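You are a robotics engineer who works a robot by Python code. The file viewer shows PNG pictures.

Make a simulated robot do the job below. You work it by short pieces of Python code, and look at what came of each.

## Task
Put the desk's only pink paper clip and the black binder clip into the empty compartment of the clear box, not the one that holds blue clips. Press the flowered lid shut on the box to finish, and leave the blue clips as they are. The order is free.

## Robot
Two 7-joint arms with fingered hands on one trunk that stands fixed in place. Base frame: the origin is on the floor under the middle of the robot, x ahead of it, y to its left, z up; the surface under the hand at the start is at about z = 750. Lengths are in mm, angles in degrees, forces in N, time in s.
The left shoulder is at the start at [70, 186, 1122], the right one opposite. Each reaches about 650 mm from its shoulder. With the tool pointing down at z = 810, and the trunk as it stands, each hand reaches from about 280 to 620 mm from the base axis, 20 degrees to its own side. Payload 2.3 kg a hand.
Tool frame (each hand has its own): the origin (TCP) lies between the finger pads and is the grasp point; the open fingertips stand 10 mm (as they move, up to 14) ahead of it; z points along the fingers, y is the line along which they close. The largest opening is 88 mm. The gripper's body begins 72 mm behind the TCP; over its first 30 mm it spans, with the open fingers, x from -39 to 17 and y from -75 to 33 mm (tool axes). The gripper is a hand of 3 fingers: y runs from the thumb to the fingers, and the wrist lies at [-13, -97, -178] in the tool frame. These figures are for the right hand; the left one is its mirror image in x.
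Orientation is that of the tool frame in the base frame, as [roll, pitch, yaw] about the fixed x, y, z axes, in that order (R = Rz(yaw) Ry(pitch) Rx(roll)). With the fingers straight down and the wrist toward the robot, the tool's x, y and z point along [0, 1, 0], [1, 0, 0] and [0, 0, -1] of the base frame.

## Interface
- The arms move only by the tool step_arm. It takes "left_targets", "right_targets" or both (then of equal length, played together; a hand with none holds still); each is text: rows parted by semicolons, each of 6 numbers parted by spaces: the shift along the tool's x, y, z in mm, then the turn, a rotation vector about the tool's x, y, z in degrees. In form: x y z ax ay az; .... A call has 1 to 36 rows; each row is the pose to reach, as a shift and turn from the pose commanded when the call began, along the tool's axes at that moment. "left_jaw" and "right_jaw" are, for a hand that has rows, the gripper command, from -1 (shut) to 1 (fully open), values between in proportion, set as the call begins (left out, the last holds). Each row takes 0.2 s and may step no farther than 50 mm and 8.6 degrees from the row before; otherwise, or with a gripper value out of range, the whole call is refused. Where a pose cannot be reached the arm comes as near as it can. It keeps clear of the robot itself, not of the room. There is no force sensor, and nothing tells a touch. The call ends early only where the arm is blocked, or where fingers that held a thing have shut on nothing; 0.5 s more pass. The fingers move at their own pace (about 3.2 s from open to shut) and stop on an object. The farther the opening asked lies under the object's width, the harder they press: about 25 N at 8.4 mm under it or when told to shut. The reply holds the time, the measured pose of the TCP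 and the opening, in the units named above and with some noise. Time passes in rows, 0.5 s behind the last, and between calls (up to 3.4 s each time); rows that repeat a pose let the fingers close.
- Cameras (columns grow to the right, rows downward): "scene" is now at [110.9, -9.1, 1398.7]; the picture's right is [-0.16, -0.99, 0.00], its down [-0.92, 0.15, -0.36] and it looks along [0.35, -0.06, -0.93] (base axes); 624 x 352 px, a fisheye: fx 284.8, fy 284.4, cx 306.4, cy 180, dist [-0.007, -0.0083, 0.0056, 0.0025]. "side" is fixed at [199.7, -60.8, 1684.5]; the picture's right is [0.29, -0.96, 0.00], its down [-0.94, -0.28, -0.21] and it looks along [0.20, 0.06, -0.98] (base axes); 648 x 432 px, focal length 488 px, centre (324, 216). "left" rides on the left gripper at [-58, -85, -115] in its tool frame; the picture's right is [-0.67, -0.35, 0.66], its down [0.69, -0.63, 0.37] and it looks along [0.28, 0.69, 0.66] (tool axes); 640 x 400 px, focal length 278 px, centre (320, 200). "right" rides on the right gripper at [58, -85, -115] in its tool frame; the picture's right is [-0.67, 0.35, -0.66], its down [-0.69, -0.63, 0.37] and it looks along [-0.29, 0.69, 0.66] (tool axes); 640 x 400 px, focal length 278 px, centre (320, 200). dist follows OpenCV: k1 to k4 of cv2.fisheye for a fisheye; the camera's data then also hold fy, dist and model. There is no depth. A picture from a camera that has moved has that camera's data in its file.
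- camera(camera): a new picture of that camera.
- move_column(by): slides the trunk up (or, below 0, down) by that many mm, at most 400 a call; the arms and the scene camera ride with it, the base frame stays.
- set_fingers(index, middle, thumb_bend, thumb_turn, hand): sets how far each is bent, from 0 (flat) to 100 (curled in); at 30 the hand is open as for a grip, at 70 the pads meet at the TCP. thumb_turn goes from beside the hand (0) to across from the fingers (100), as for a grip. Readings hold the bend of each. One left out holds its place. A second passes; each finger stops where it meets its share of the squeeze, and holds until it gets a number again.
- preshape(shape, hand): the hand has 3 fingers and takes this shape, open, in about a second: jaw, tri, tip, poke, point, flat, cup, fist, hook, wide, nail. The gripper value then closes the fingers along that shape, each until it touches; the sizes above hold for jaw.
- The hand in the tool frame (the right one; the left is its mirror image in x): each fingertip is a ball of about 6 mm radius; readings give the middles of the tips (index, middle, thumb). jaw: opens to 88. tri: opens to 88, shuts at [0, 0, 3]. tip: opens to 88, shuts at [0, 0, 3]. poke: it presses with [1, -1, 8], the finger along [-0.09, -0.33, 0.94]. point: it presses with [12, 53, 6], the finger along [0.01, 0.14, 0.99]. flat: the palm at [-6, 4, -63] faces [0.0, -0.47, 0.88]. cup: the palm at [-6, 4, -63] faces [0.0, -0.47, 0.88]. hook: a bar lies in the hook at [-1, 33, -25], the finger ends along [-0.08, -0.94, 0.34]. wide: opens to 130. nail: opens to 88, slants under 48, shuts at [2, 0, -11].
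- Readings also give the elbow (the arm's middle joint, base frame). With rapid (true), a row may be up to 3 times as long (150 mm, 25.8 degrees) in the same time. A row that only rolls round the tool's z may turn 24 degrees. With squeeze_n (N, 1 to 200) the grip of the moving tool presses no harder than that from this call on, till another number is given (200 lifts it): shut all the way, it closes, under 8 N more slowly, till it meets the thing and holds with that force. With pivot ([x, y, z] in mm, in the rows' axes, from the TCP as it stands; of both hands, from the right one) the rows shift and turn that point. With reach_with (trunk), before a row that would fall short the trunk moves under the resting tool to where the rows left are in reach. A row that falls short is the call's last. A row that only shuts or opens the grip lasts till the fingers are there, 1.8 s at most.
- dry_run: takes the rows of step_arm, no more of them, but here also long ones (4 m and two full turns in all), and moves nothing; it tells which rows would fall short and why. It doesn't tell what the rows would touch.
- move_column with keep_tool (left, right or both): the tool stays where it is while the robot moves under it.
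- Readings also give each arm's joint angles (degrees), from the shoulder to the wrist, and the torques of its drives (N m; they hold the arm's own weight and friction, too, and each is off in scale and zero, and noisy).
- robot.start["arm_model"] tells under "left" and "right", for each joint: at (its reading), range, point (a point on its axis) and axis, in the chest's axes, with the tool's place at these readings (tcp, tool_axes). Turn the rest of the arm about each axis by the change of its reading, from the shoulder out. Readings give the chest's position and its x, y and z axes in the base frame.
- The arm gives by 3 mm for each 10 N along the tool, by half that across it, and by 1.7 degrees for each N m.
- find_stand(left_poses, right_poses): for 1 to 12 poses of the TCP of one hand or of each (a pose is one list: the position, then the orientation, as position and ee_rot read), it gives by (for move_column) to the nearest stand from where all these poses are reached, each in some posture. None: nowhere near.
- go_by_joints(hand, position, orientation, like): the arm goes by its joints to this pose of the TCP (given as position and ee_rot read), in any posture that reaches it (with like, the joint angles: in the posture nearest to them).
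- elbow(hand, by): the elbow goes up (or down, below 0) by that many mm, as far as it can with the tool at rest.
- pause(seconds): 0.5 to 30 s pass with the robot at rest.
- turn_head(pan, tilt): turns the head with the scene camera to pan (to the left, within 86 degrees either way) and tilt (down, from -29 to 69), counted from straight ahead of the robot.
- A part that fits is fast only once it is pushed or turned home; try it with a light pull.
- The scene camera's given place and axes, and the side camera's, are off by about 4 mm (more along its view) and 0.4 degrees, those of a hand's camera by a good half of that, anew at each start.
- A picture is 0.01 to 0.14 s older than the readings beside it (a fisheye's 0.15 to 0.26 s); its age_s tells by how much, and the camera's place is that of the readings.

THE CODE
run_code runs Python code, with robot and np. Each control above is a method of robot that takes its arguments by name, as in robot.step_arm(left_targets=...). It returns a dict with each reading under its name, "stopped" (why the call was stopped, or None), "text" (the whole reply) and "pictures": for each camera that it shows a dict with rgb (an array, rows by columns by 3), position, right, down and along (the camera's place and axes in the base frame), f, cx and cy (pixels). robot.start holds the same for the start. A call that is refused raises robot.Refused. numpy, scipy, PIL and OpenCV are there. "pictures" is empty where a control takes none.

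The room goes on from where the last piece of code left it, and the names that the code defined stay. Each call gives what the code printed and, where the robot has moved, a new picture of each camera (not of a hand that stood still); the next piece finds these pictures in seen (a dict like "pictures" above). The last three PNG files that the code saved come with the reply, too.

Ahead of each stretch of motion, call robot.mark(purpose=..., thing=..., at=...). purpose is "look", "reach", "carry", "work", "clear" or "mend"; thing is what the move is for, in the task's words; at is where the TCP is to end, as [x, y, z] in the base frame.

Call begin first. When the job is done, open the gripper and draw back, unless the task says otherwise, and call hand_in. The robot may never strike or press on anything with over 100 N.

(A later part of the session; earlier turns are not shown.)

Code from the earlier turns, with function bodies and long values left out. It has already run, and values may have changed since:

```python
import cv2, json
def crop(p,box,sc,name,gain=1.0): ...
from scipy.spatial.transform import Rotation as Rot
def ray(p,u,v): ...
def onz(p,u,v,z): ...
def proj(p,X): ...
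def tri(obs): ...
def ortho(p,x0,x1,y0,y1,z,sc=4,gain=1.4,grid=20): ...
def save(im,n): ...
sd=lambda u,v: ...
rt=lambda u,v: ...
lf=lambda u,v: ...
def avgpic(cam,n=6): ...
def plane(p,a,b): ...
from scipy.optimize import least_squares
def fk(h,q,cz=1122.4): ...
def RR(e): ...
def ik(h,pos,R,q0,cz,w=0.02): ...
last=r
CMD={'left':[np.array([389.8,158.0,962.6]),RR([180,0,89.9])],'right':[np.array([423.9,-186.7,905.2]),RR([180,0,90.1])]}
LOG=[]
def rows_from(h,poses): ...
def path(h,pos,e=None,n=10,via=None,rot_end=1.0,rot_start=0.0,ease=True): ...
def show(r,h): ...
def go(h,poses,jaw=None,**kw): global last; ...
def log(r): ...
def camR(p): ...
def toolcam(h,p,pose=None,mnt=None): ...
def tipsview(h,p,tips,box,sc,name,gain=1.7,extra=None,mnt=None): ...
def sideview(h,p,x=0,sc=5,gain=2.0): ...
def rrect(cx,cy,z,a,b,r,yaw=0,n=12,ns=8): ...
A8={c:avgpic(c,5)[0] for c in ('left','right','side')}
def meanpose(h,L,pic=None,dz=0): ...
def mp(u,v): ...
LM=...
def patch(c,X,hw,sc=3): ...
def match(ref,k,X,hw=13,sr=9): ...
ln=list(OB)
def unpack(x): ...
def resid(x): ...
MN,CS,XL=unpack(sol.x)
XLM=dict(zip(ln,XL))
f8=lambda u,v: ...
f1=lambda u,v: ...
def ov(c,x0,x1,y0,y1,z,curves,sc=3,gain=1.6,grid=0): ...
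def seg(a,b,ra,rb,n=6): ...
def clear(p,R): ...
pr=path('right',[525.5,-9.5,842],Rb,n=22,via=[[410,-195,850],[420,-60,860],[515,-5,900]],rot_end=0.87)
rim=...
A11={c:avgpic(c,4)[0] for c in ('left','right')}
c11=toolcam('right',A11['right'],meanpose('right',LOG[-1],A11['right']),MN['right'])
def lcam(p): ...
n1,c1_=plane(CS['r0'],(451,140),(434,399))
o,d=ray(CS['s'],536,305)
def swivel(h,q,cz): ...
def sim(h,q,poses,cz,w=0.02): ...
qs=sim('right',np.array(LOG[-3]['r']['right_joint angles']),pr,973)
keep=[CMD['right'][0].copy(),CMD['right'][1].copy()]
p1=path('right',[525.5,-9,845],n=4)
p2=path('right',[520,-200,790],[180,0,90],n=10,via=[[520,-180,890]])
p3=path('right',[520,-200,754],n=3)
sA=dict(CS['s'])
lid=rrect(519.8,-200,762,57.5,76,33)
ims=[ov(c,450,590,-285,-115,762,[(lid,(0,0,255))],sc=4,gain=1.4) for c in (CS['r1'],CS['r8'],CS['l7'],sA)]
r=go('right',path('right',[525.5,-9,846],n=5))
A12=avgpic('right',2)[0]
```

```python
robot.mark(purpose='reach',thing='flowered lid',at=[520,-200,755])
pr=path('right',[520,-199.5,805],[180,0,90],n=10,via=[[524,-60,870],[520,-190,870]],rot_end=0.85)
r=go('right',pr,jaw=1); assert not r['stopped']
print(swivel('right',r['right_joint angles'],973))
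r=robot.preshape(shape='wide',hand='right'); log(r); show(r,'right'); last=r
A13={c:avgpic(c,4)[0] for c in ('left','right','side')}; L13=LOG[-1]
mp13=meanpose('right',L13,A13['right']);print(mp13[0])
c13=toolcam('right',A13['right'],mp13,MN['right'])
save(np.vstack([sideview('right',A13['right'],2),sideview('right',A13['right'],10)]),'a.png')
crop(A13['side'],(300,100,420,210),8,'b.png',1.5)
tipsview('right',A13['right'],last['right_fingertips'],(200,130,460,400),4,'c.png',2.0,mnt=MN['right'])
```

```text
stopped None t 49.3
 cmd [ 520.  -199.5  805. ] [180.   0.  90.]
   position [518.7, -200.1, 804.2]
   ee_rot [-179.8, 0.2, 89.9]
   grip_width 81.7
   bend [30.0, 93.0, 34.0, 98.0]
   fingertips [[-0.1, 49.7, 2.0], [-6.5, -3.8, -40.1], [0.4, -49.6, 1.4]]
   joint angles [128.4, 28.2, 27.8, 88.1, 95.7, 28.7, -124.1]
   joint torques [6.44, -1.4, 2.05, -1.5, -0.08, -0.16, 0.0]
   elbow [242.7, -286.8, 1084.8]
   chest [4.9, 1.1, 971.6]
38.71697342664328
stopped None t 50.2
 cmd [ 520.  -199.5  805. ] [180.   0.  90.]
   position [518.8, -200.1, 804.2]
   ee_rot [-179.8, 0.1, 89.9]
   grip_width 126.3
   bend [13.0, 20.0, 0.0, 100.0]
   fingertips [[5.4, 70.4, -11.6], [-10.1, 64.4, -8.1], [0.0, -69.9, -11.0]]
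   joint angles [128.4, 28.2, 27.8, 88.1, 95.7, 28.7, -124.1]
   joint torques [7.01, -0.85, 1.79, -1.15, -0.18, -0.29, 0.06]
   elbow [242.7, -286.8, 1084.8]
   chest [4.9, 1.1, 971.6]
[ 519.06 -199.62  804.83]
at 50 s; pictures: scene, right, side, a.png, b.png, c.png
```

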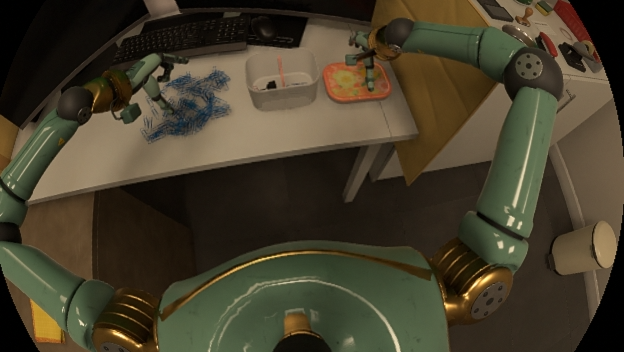

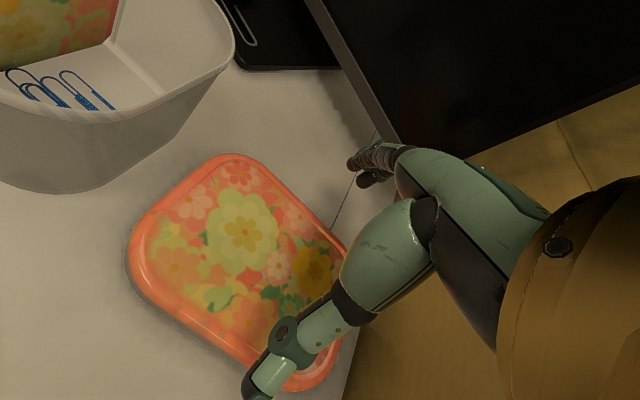

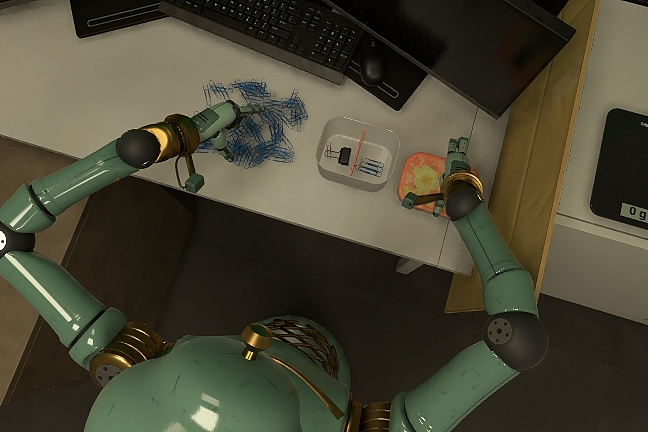

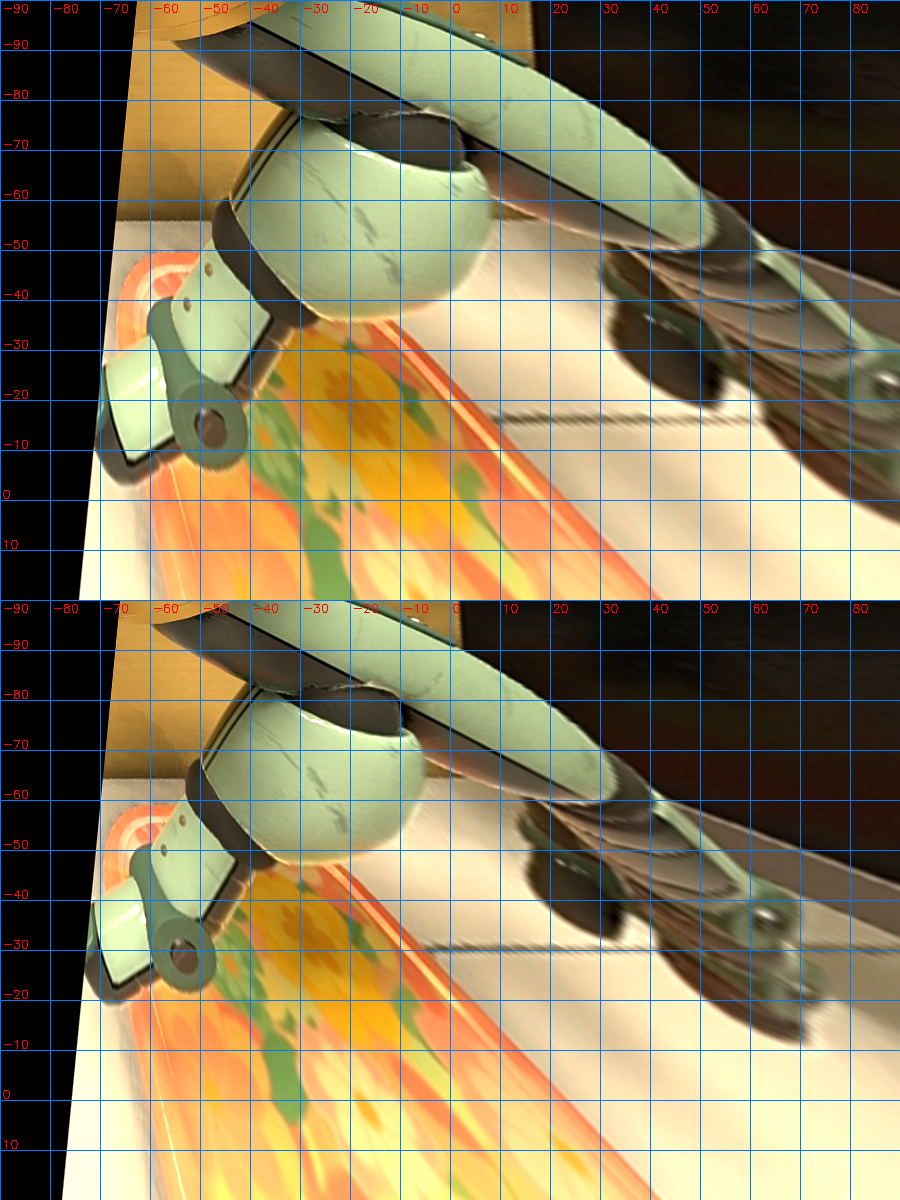

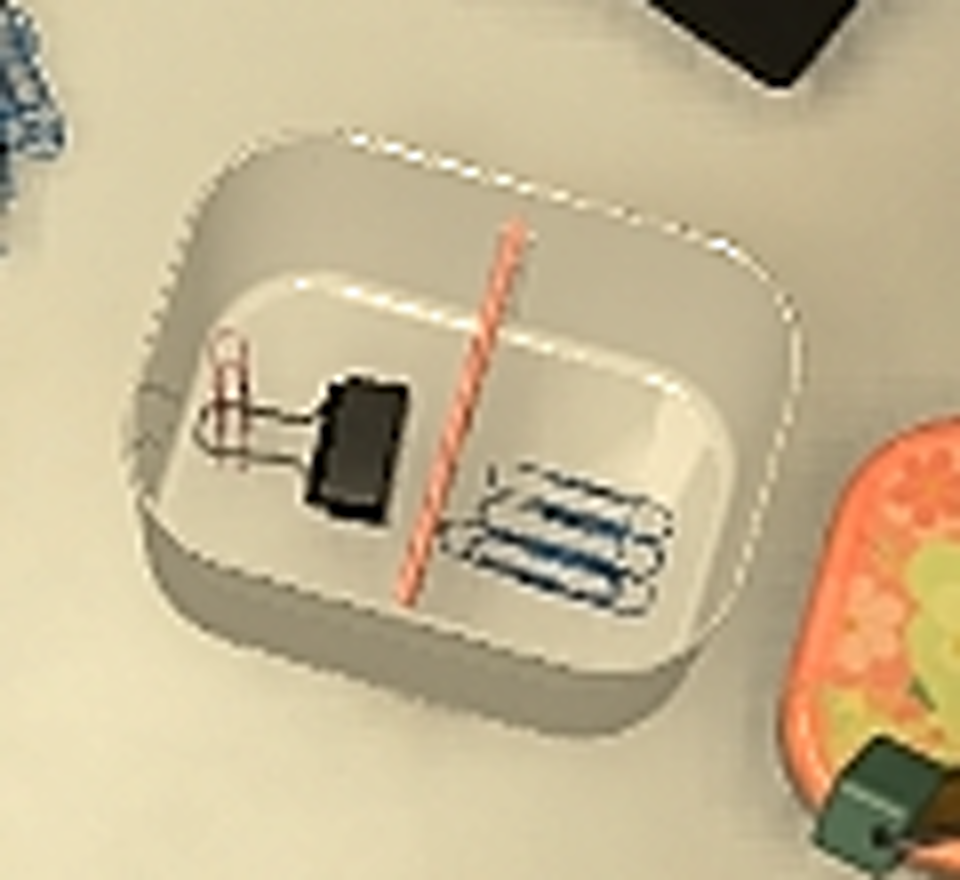

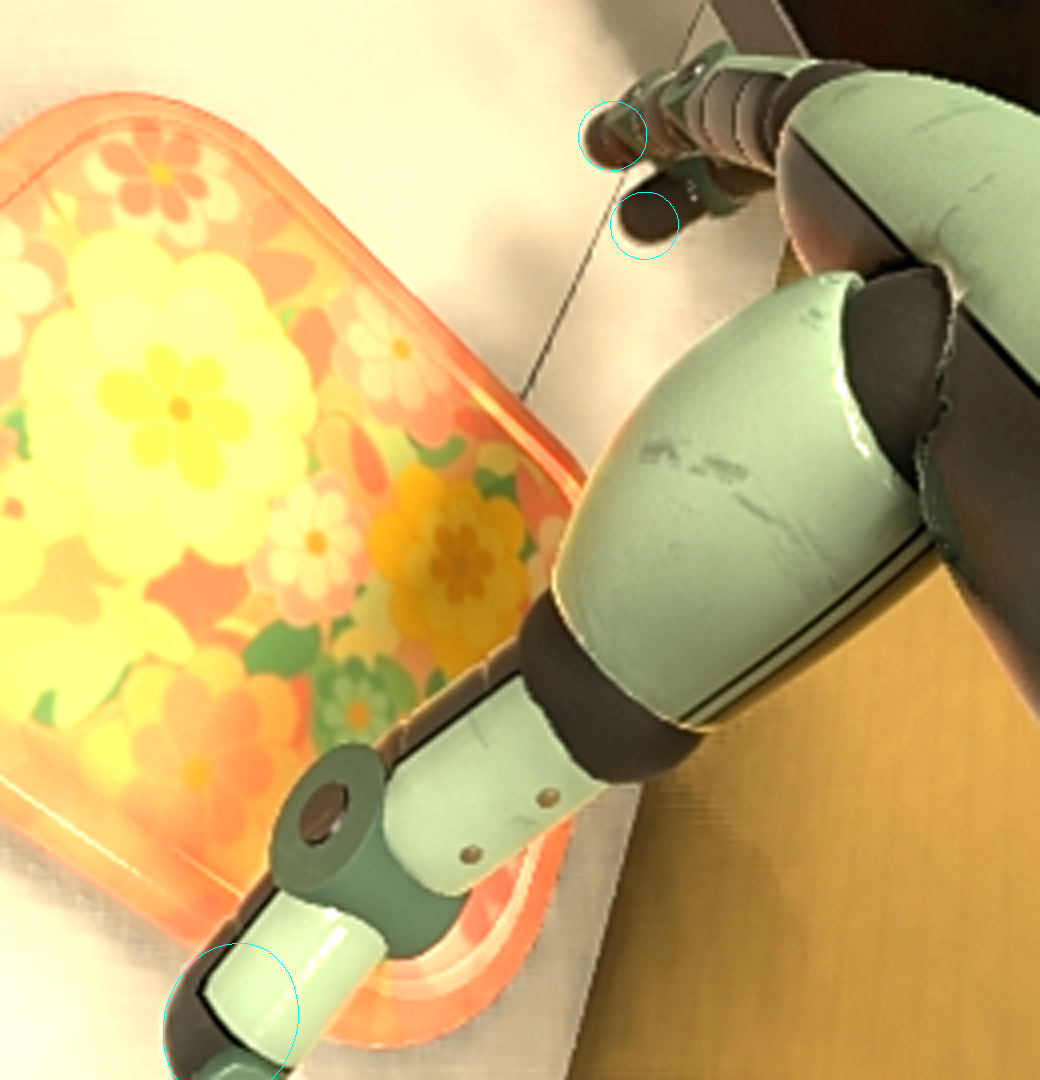

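```python
tc=toolcam('right',A13['right'],mnt=MN['right'])
def onx(u,v,x):
    o,d=ray(tc,u,v);return o+d*(x-o[0])/d[0]
print('BA thumb marks',XL[len(ln):])
for x in (6,8):
    print(x,'jaw IP',onx(230+300.5/6-.5,165+858.5/6-.5,x),'wide IP',onx(200+324.5/4-.5,130+812.5/4-.5,x))
for x in (10,12,14):
    print(x,'wide PIP',onx(200+698.5/4-.5,130+68.5/4-.5,x+1),'DIP',onx(200+645.5/4-.5,130+90.5/4-.5,x),'jaw PIP',onx(230+740.5/6-.5,165+30.5/6-.5,x+1),'DIP',onx(230+628.5/6-.5,165+92.5/6-.5,x))
lid=rrect(519.9,-200.2,762,57.7,76.2,33)
save(ov(c13,440,600,-285,-115,762,[(lid,(0,0,255)),(np.array([XLM[n] for n in LM]),(0,0,255))],sc=5,gain=1.4),'b.png')
crop(A13['left'],(440,0,640,150),5,'a.png',1.8)
sc13=avgpic('scene',4)[0]; crop(sc13,(310,10,430,120),8,'c.png',1.8)
print(robot.dry_run(right_targets='0 0 50 0 0 0')['text'])
```

```text
BA thumb marks [[ -3.52 -46.58 -38.87]
 [ -4.15 -50.07 -32.68]
 [ -7.59 -44.39 -14.49]]
6 jaw IP [  6.   -42.74 -11.18] wide IP [  6.   -54.25 -21.14]
8 jaw IP [  8.   -44.48 -15.14] wide IP [  8.   -55.57 -24.72]
10 wide PIP [ 11.    59.88 -38.19] DIP [ 10.    68.06 -23.93] jaw PIP [ 11.    44.02 -26.32] DIP [10.   48.06 -7.32]
12 wide PIP [ 13.    53.71 -41.43] DIP [ 12.    61.7  -27.69] jaw PIP [ 13.    38.52 -30.06] DIP [ 12.    42.5  -11.75]
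14 wide PIP [ 15.    47.55 -44.68] DIP [ 14.    55.33 -31.45] jaw PIP [ 15.    33.01 -33.8 ] DIP [ 14.    36.94 -16.18]
every row is in reach
right fingertips at the last pose, as now bent (base frame): [[589.0, -195.0, 766.0], [590.0, -209.0, 765.0], [449.0, -199.0, 767.0]]
at 53 s; pictures: scene, side, b.png, a.png, c.png
```

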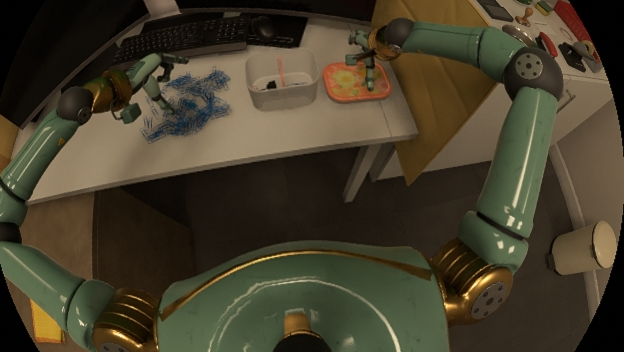

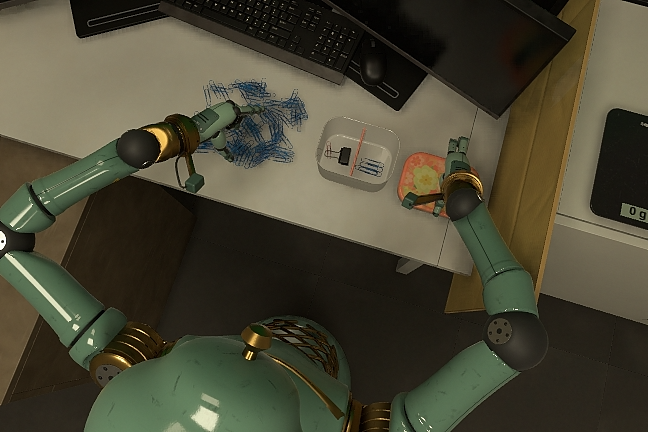

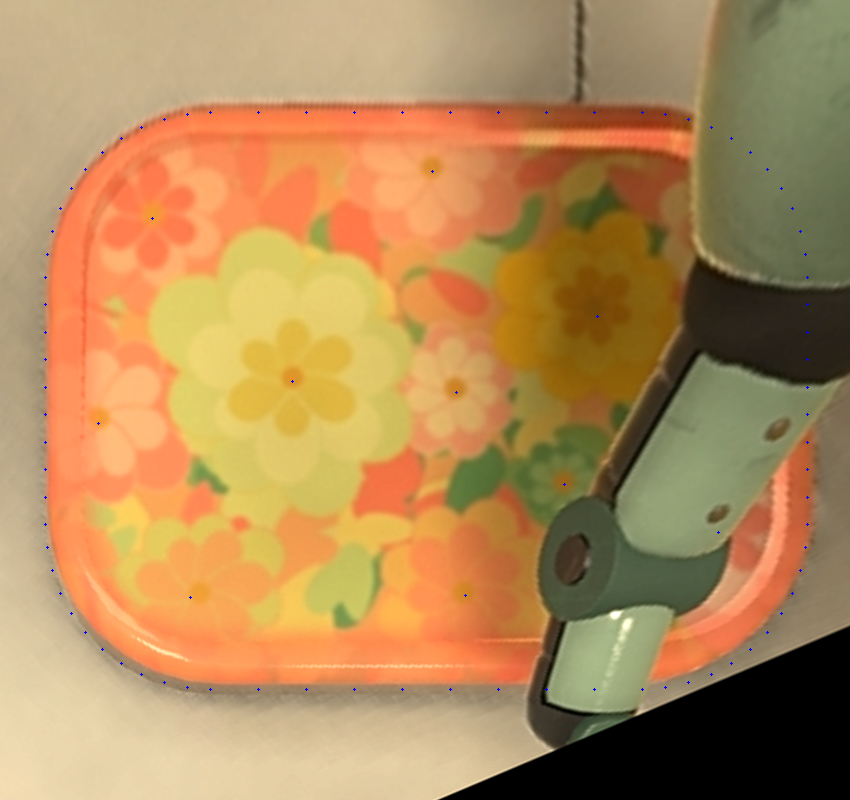

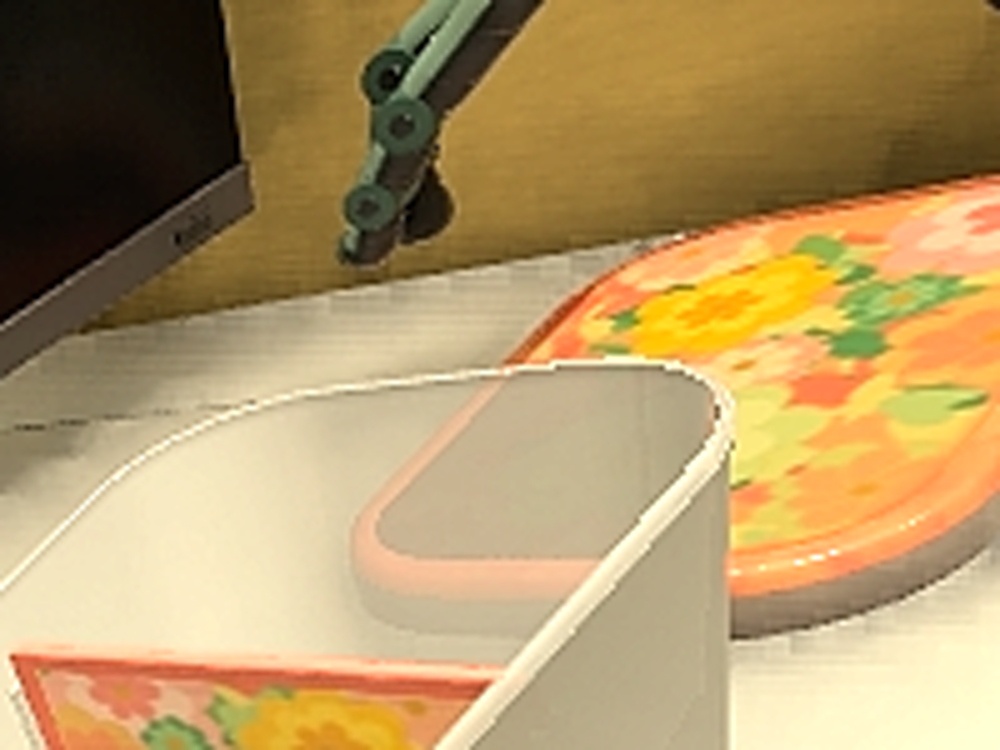

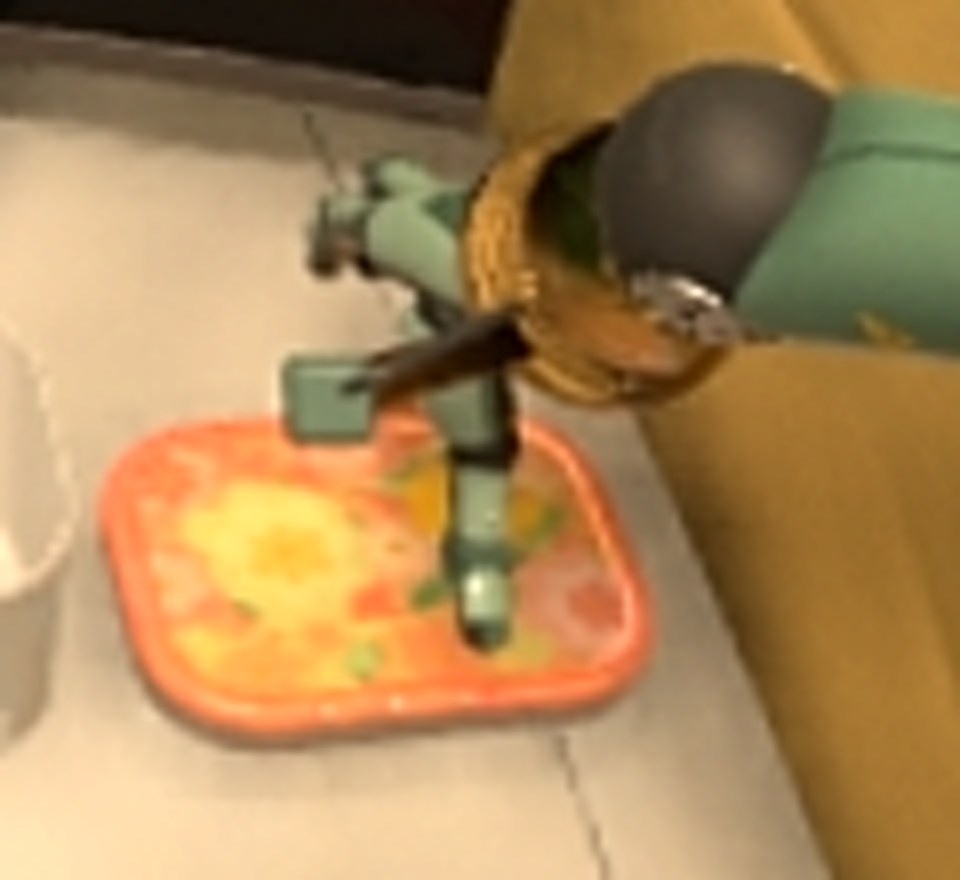

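```python
r=robot.elbow(hand='right',by=20); log(r); last=r; show(r,'right'); print(r['text'][-200:],swivel('right',r['right_joint angles'],973))
Rg=Rot.from_rotvec([0,4.5,0],degrees=True).as_matrix()@RR([180,0,90])
pr=path('right',[516.5,-199.3,755.2],Rg,n=7,via=[[520,-199.3,765]],rot_end=0.7)
q=sim('right',np.array(r['right_joint angles']),pr,972)[-1]; e=fk('right',q,972)[2][3]; print(e)
if e[1]>-262 and np.linalg.norm(np.array(r['right_position'])-CMD['right'][0])<3:
    r=go('right',pr,squeeze_n=8)
    A14={c:avgpic(c,4)[0] for c in ('left','right')}; L14=LOG[-1]
    mp14=meanpose('right',L14,A14['right']);print(mp14[0])
    c14=toolcam('right',A14['right'],mp14,MN['right'])
    save(ov(c14,440,600,-285,-115,762,[(lid,(0,0,255)),(np.array([XLM[n] for n in LM]),(0,0,255))],sc=5,gain=1.4),'b.png')
    crop(A14['left'],(440,0,640,150),5,'a.png',1.8)
    print(mp14[0]+np.array(r['right_fingertips'])@mp14[1].T)
```

```text
stopped None t 55.5
 cmd [ 520.  -199.5  805. ] [180.   0.  90.]
   position [518.8, -199.7, 804.4]
   ee_rot [-179.8, 0.2, 89.9]
   grip_width 129.3
   bend [13.0, 15.0, 0.0, 100.0]
   fingertips [[4.3, 69.4, -11.5], [-8.8, 71.2, -10.2], [0.7, -70.1, -13.0]]
   joint angles [132.4, 19.0, 15.1, 88.1, 112.0, 18.3, -130.6]
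   joint torques [6.92, -1.08, 1.03, -1.47, -0.05, -0.37, 0.02]
   elbow [243.9, -254.0, 1103.5]
   chest [4.4, 0.8, 973.4]
54.0, 1103.5]
trunk travel left (down, up): [-530.0, 310.0]
chest position: [4.4, 0.8, 973.4]
chest axes: [[1.0, 0.0, -0.0051], [0.0, 1.0, -0.0012], [0.0051, 0.0012, 1.0]]
head pan, tilt: [-9.4, 68.8] 23.863650570177647
[ 268.22 -254.2  1066.22]
stopped None t 57.4
 cmd [ 516.5 -199.3  755.2] [-175.5    0.    90. ]
   position [515.0, -200.3, 754.7]
   ee_rot [-175.4, 0.2, 89.8]
   grip_width 129.3
   bend [13.0, 15.0, 0.0, 100.0]
   fingertips [[4.3, 69.4, -11.5], [-8.8, 71.2, -10.2], [0.7, -70.1, -13.0]]
   joint angles [122.7, 19.2, 17.4, 82.9, 111.4, 18.9, -131.6]
   joint torques [7.76, -1.06, 0.95, -1.15, -0.15, -0.35, 0.07]
   elbow [268.1, -253.0, 1071.5]
   chest [4.5, 0.5, 973.4]
[ 515.6  -199.1   755.08]
[[ 585.71 -194.94  761.01]
 [ 587.37 -208.04  759.61]
 [ 446.76 -198.21  773.62]]
at 58 s; pictures: scene, right, side, b.png, a.png
```

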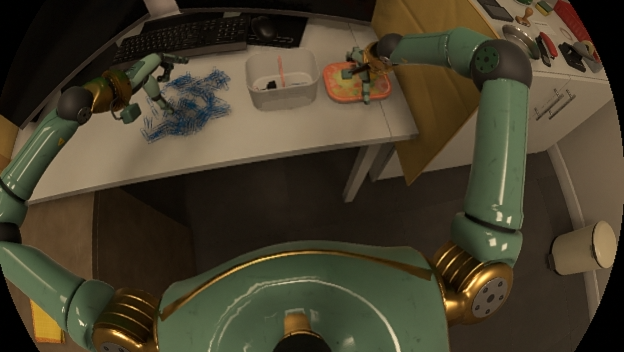

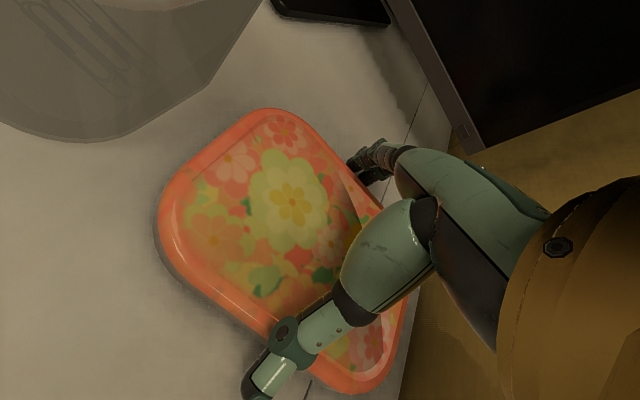

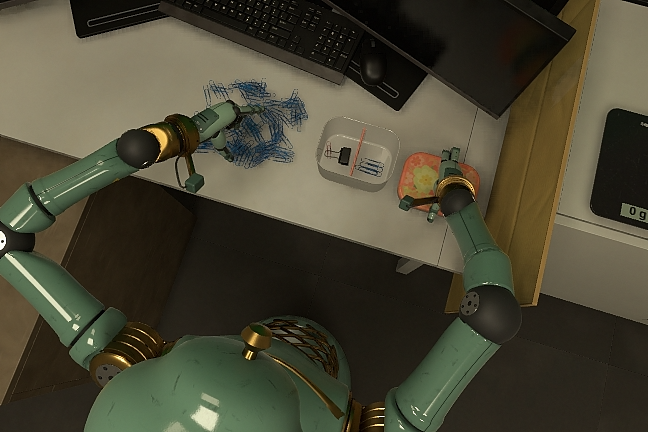

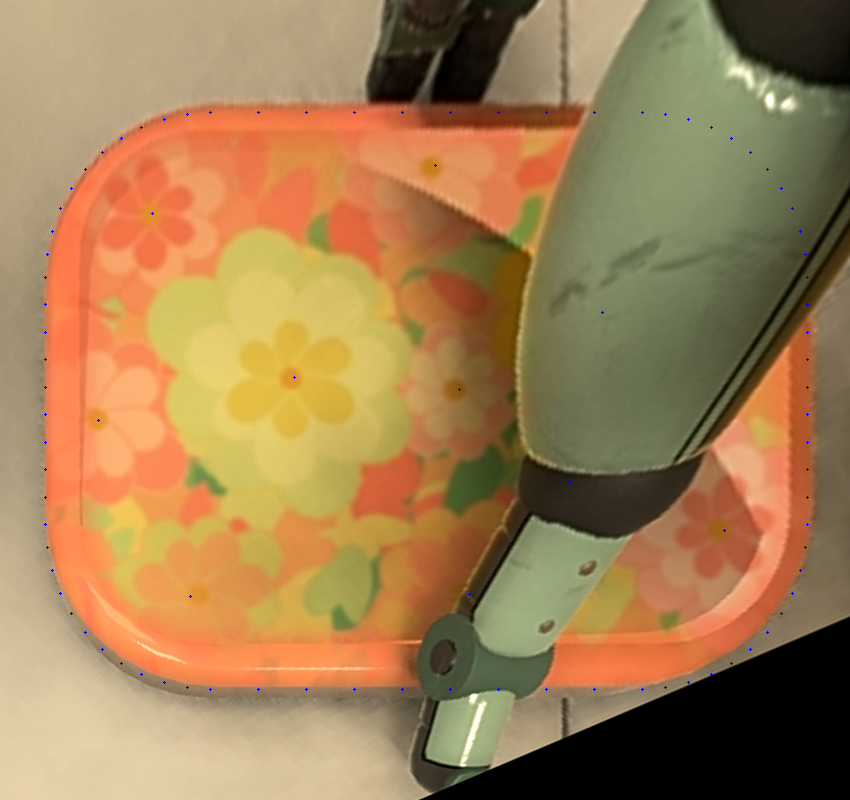

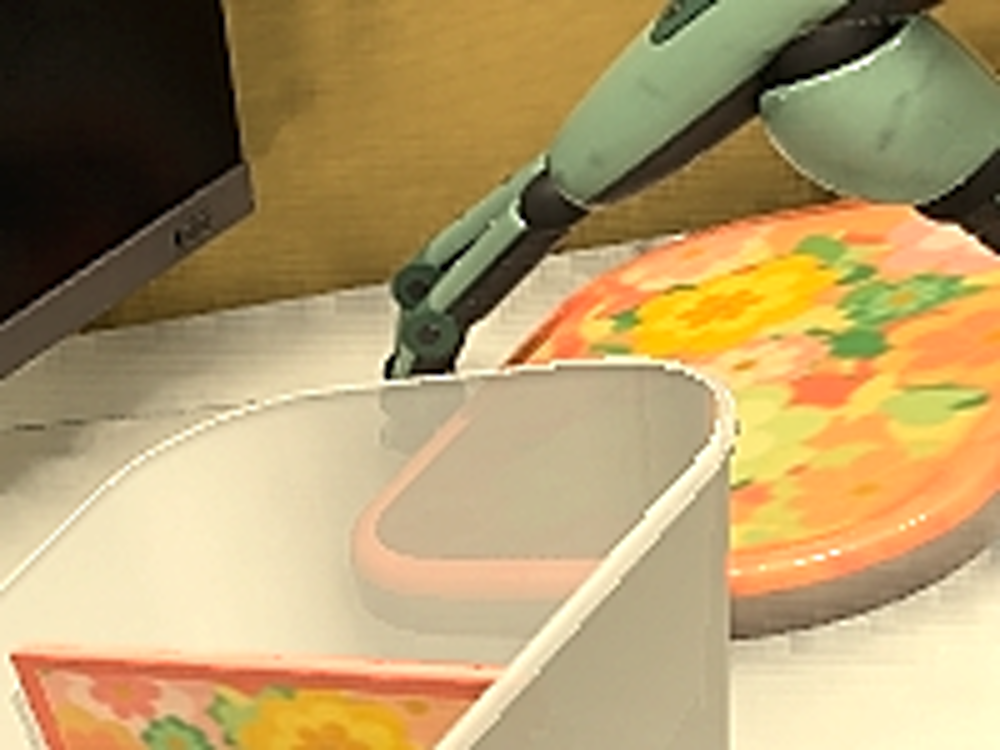

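```python
r=robot.set_fingers(hand='right',thumb_bend=45); log(r); last=r; show(r,'right')
A15={c:avgpic(c,4)[0] for c in ('left','right')}; L15=LOG[-1]
mp15=meanpose('right',L15,A15['right']);print(mp15[0])
c15=toolcam('right',A15['right'],mp14,MN['right'])
save(ov(c15,440,600,-285,-115,762,[(lid,(0,0,255)),(np.array([XLM[n] for n in LM]),(0,0,255))],sc=5,gain=1.4),'b.png')
crop(A15['left'],(440,0,640,150),5,'a.png',1.8)
print(mp15[0]+np.array(r['right_fingertips'])@mp15[1].T)
```

```text
stopped None t 60.4
 cmd [ 516.5 -199.3  755.2] [-175.5    0.    90. ]
   position [514.8, -200.1, 755.0]
   ee_rot [-175.4, 0.3, 89.9]
   grip_width 113.9
   bend [13.0, 15.0, 17.0, 100.0]
   fingertips [[4.3, 69.4, -11.5], [-8.8, 71.2, -10.2], [-5.1, -58.3, -2.7]]
   joint angles [122.8, 19.2, 17.4, 82.9, 111.4, 19.0, -131.6]
   joint torques [7.08, -0.42, 1.31, -1.54, -0.06, -0.18, 0.0]
   elbow [264.7, -255.3, 1074.4]
   chest [4.4, 0.5, 973.4]
[ 515.47 -198.94  755.3 ]
[[ 585.57 -194.72  761.22]
 [ 587.24 -207.82  759.82]
 [ 457.56 -203.94  762.64]]
at 61 s; pictures: scene, right, side, b.png, a.png
```

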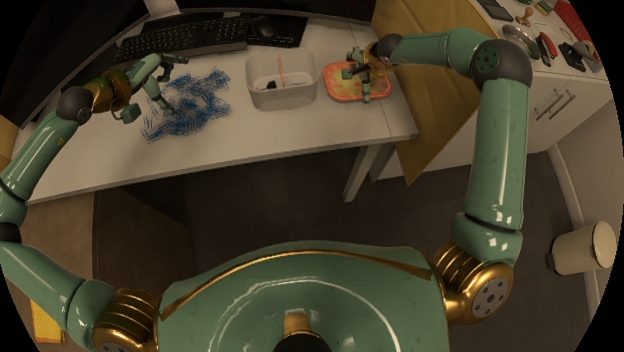

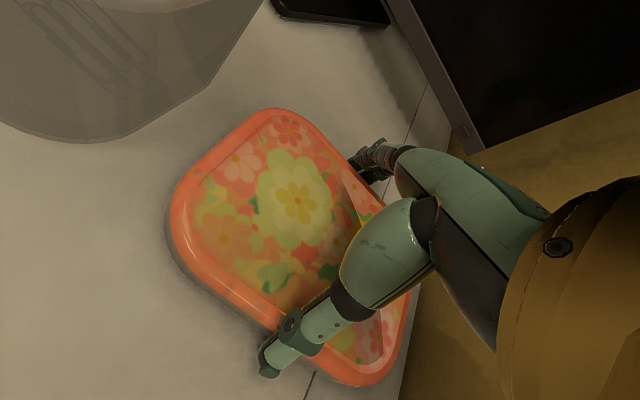

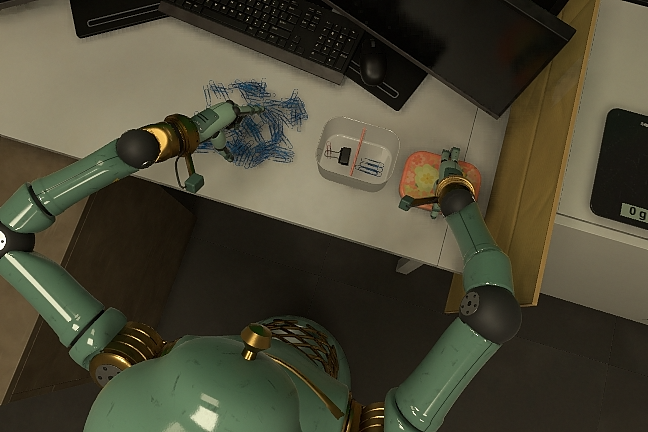

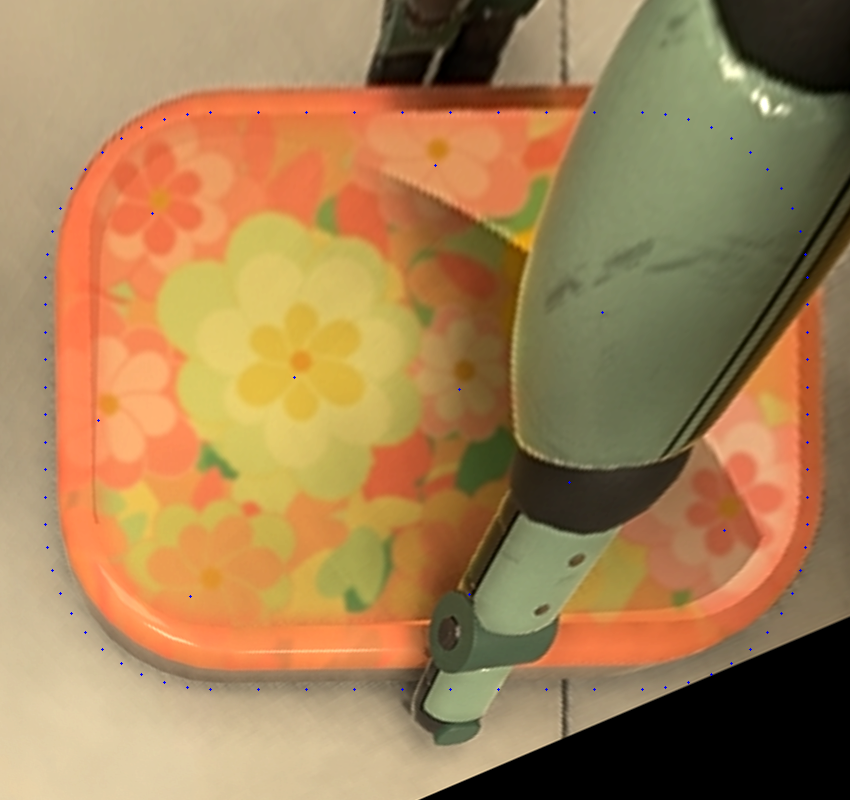

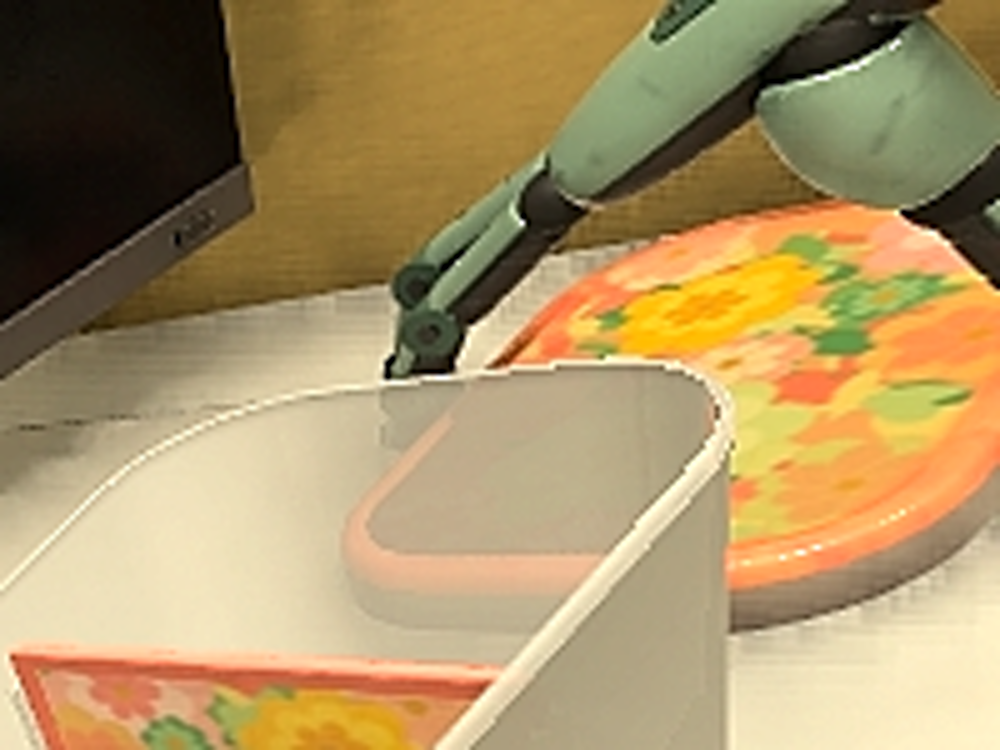

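```python
LIDC=np.array([519.9,-200.2,749.8])   # lid frame origin: middle of its lower rim, as first found
ZP=765.8
def chrom(rgb):
    f=rgb.astype(np.float32)+1; return np.dstack([f[...,1]/f[...,0],f[...,2]/f[...,0]])
def lpatch(c,pose,xy,hw,sc=4):
    g=np.arange(-hw,hw+1e-6,1/sc);XX,YY=np.meshgrid(xy[0]-g,xy[1]-g,indexing='ij')
    X=np.stack([XX.ravel(),YY.ravel(),np.full(XX.size,ZP-LIDC[2])],1)@pose[1].T+pose[0]
    uv=proj(c,X).astype(np.float32)
    return cv2.GaussianBlur(cv2.remap(chrom(c['rgb']),uv[:,0].reshape(XX.shape),uv[:,1].reshape(XX.shape),cv2.INTER_CUBIC),(0,0),2)
LPTS=[(33,55),(1,28),(0,-2),(-7,58),(-38,46),(-40,15),(-18,42),(-18,-5),(28,18),(38,2),(-20,12),(-28,-56),(-40,-42),(18,45),(-28,36)]
def lidpose(c,pose,sr=5,pts=LPTS,v=True):
    for it in range(3):
        ob=[]
        for xy in pts:
            T=lpatch(c14,[LIDC,np.eye(3)],xy,7);I=lpatch(c,pose,xy,7+sr)
            m=cv2.matchTemplate(I,T,cv2.TM_CCOEFF_NORMED);_,mx,_,(u,w)=cv2.minMaxLoc(m)
            if mx>0.75 and 0<u<m.shape[1]-1 and 0<w<m.shape[0]-1:
                du=.5*(m[w,u-1]-m[w,u+1])/(m[w,u-1]-2*mx+m[w,u+1]);dw=.5*(m[w-1,u]-m[w+1,u])/(m[w-1,u]-2*mx+m[w+1,u])
                Y=np.array([xy[0]+sr-(w+dw)/4,xy[1]+sr-(u+du)/4,ZP-LIDC[2]])
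                ob.append(([*xy,ZP-LIDC[2]],proj(c,pose[0]+pose[1]@Y)[0]))
        Xo=np.array([o[0] for o in ob]);U=np.array([o[1] for o in ob])
        mk=lambda x:[pose[0]+x[:3],Rot.from_rotvec(x[3:],degrees=True).as_matrix()@pose[1]]
        s=least_squares(lambda x:(proj(c,Xo@mk(x)[1].T+mk(x)[0])-U).ravel(),np.zeros(6),loss='soft_l1',f_scale=0.3)
        pose=mk(s.x); sr=2
    if v: print('lid',pose[0],Rot.from_matrix(pose[1]).as_rotvec(degrees=True),len(ob),'rms',round(np.sqrt(np.mean(s.fun**2)),2))
    return pose
def intool(pose,hp): return [hp[1].T@(pose[0]-hp[0]),hp[1].T@pose[1]]
def fromtool(t,hp): return [hp[0]+hp[1]@t[0],hp[1]@t[1]]
lp15=lidpose(c15,[LIDC+[3,-1,0],np.eye(3)]); T15=intool(lp15,mp14)
robot.mark(purpose='carry',thing='flowered lid',at=[513,-28,832])
p0,R0=CMD['right']
r=go('right',[(p0+d,R0) for d in ([0,0,3],[0,0,8],[0,0,14])])
A16={c:avgpic(c,4)[0] for c in ('left','right')}
crop(A16['left'],(440,0,640,150),5,'a.png',1.8)
c16=toolcam('right',A16['right'],mp14,MN['right'])
save(ov(c16,440,600,-285,-115,762,[(lid,(0,0,255))],sc=5,gain=1.4),'b.png')
lp16=lidpose(c16,lp15)
```

```text
lid [ 523.84 -202.33  749.4 ] [-0.   -0.06  0.71] 15 rms 0.06
stopped None t 61.5
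 cmd [ 516.5 -199.3  769.2] [-175.5    0.    90. ]
   position [515.4, -198.3, 768.9]
   ee_rot [-175.4, 0.2, 89.8]
   grip_width 111.7
   bend [13.0, 15.0, 16.0, 100.0]
   fingertips [[5.2, 71.5, -13.2], [-8.8, 71.2, -10.2], [-10.6, -55.1, -2.4]]
   joint angles [124.8, 20.4, 19.1, 83.5, 112.2, 21.7, -133.4]
   joint torques [6.67, -0.26, 1.57, -1.55, -0.05, -0.18, 0.0]
   elbow [263.1, -258.7, 1079.1]
   chest [4.4, 0.5, 973.4]
lid [ 520.99 -202.16  748.16] [-0.37 -1.71  1.3 ] 1 rms 0.0
at 62 s; pictures: scene, right, side, a.png, b.png
```

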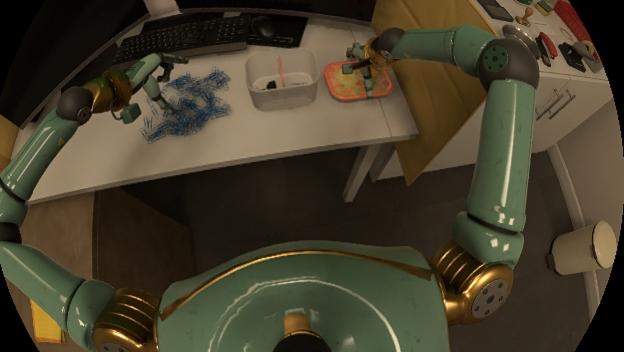

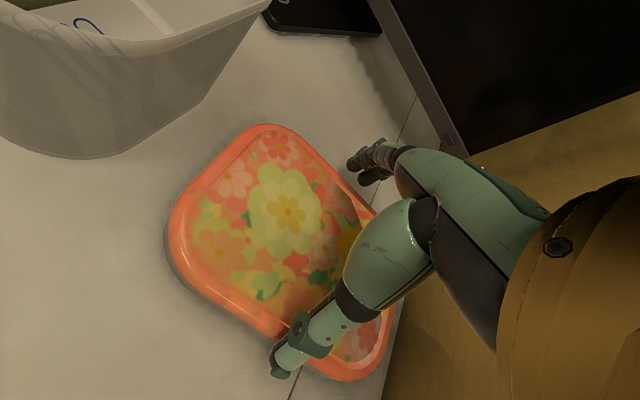

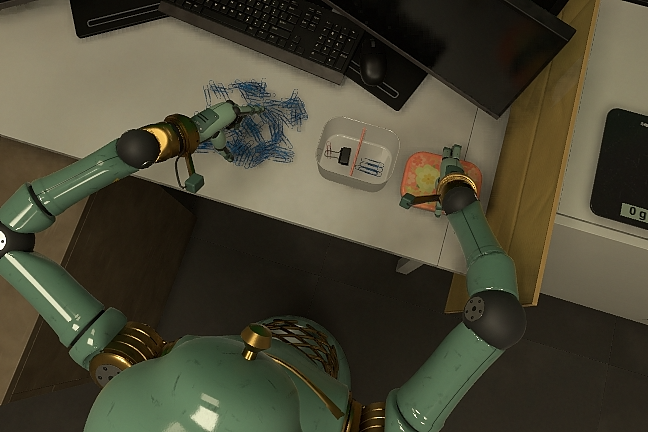

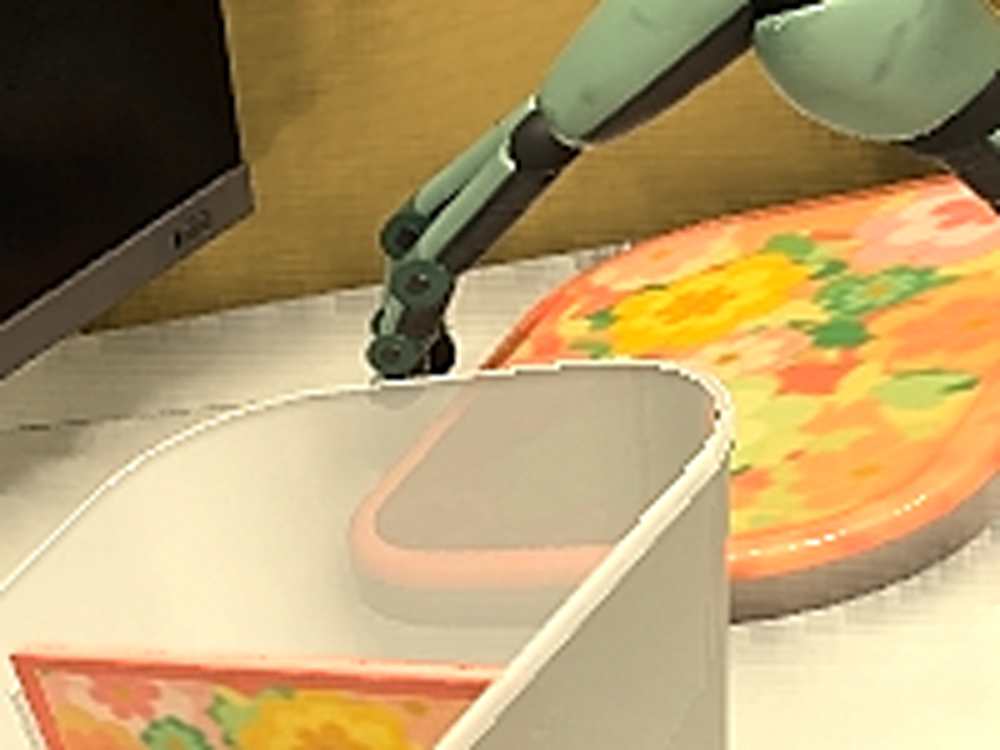

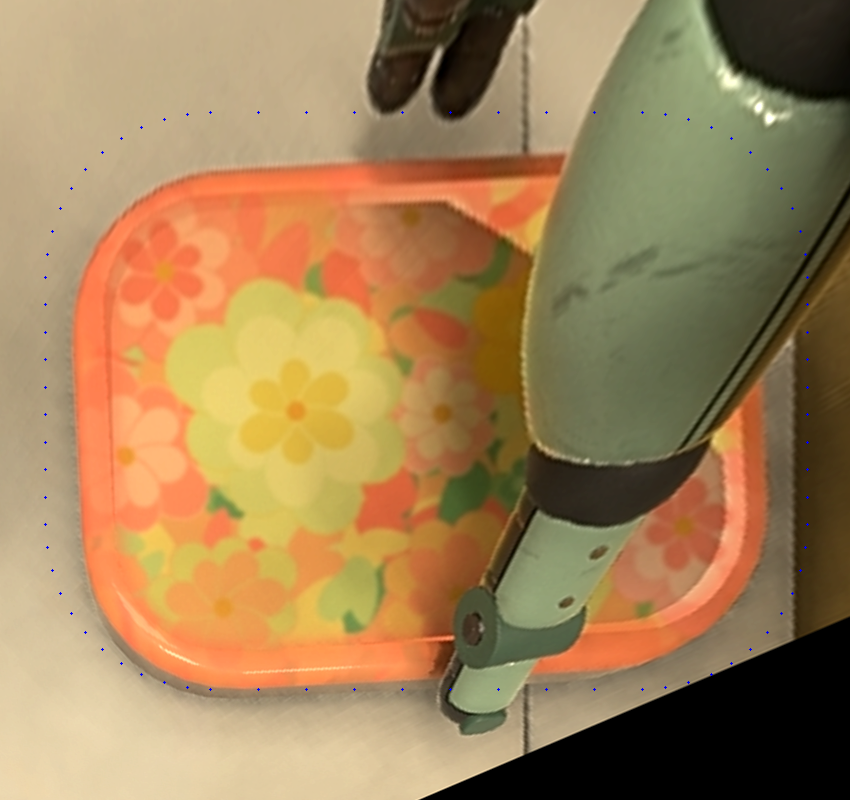

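```python
mp16=meanpose('right',LOG[-1],A16['right']); c16=toolcam('right',A16['right'],mp16,MN['right'])
lp16=lidpose(c16,[lp15[0]+[1,-2,0],RR([0,0,2.5])]); print(mp16[0])
print(last['text'])
print(robot.dry_run(right_targets='0 0 0 0 0 0')['text'])
ims=[cv2.resize(np.clip(p['rgb'][180:400,225:445]*2.0,0,255).astype(np.uint8),None,fx=3,fy=3,interpolation=cv2.INTER_CUBIC) for p in (A14['right'],A15['right'],A16['right'],seen['right'])]
save(np.vstack([np.hstack(ims[:2]),np.hstack(ims[2:])]),'a.png')
def vortho(c,y,x0=430,x1=620,z0=740,z1=860,sc=5,gain=1.8):
    zs=np.arange(z1,z0,-1/sc); xs=np.arange(x1,x0,-1/sc); ZZ,XX=np.meshgrid(zs,xs,indexing='ij')
    uv=proj(c,np.stack([XX.ravel(),np.full(XX.size,y),ZZ.ravel()],-1)).astype(np.float32)
    im=np.clip(cv2.remap(c['rgb'],uv[:,0].reshape(ZZ.shape),uv[:,1].reshape(ZZ.shape),cv2.INTER_CUBIC)*gain,0,255).astype(np.uint8); o=im.copy()
    for z in range(z0,z1,10): cv2.line(o,(0,(z1-z)*sc),(im.shape[1],(z1-z)*sc),(0,120,255),1)
    for x in range(x0,x1,10): cv2.line(o,((x1-x)*sc,0),((x1-x)*sc,im.shape[0]),(0,120,255),1)
    im=cv2.addWeighted(im,.7,o,.3,0)
    for z in range(z0,z1,10): cv2.putText(im,str(z),(2,(z1-z)*sc-2),0,0.4,(255,0,0),1)
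    for x in range(x0,x1,10): cv2.putText(im,str(x),((x1-x)*sc+2,12),0,0.4,(255,0,0),1)
    return im
save(np.vstack([vortho(lcam(A16['left']),-189),vortho(lcam(A13['left']),-189,z0=770,z1=890)]),'b.png')
```

```text
lid [ 524.31 -204.72  750.25] [-0.07  0.3   2.79] 14 rms 0.12
[ 515.44 -198.42  769.18]
time: 61.5
left_position: [468.9, 161.4, 887.4]
left_ee_rot: [163.4, 15.3, 67.3]
left_grip_width: 82.1
left_shape: nail
left_bend: [30.0, 93.0, 36.0, 98.0]
left_fingertips: [[0.0, 48.9, 1.9], [6.3, -3.0, -40.0], [-0.9, -49.8, 0.3]]
left_joint angles: [127.8, 62.7, 55.5, 108.2, 95.6, 30.4, -149.1]
left_joint torques: [5.12, -1.93, 3.19, -1.18, 0.03, -0.51, 0.0]
left_elbow: [175.1, 380.0, 1039.1]
right_position: [515.4, -198.3, 768.9]
right_ee_rot: [-175.4, 0.2, 89.8]
right_grip_width: 111.7
right_shape: fingers
right_bend: [13.0, 15.0, 16.0, 100.0]
right_fingertips: [[5.2, 71.5, -13.2], [-8.8, 71.2, -10.2], [-10.6, -55.1, -2.4]]
right_joint angles: [124.8, 20.4, 19.1, 83.5, 112.2, 21.7, -133.4]
right_joint torques: [6.67, -0.26, 1.57, -1.55, -0.05, -0.18, 0.0]
right_elbow: [263.1, -258.7, 1079.1]
right joints allow a turn about the tool's z of: [80.0, -20.0]
trunk travel left (down, up): [-530.0, 310.0]
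chest position: [4.4, 0.5, 973.4]
chest axes: [[1.0, 0.0, -0.0051], [0.0, 1.0, -0.0008], [0.0051, 0.0008, 1.0]]
head pan, tilt: [-9.4, 68.8]
every row is in reach
right fingertips at the last pose, as now bent (base frame): [[587.0, -195.0, 776.0], [587.0, -209.0, 774.0], [461.0, -210.0, 775.0]]
at 64 s; pictures: scene, side, a.png, b.png
```

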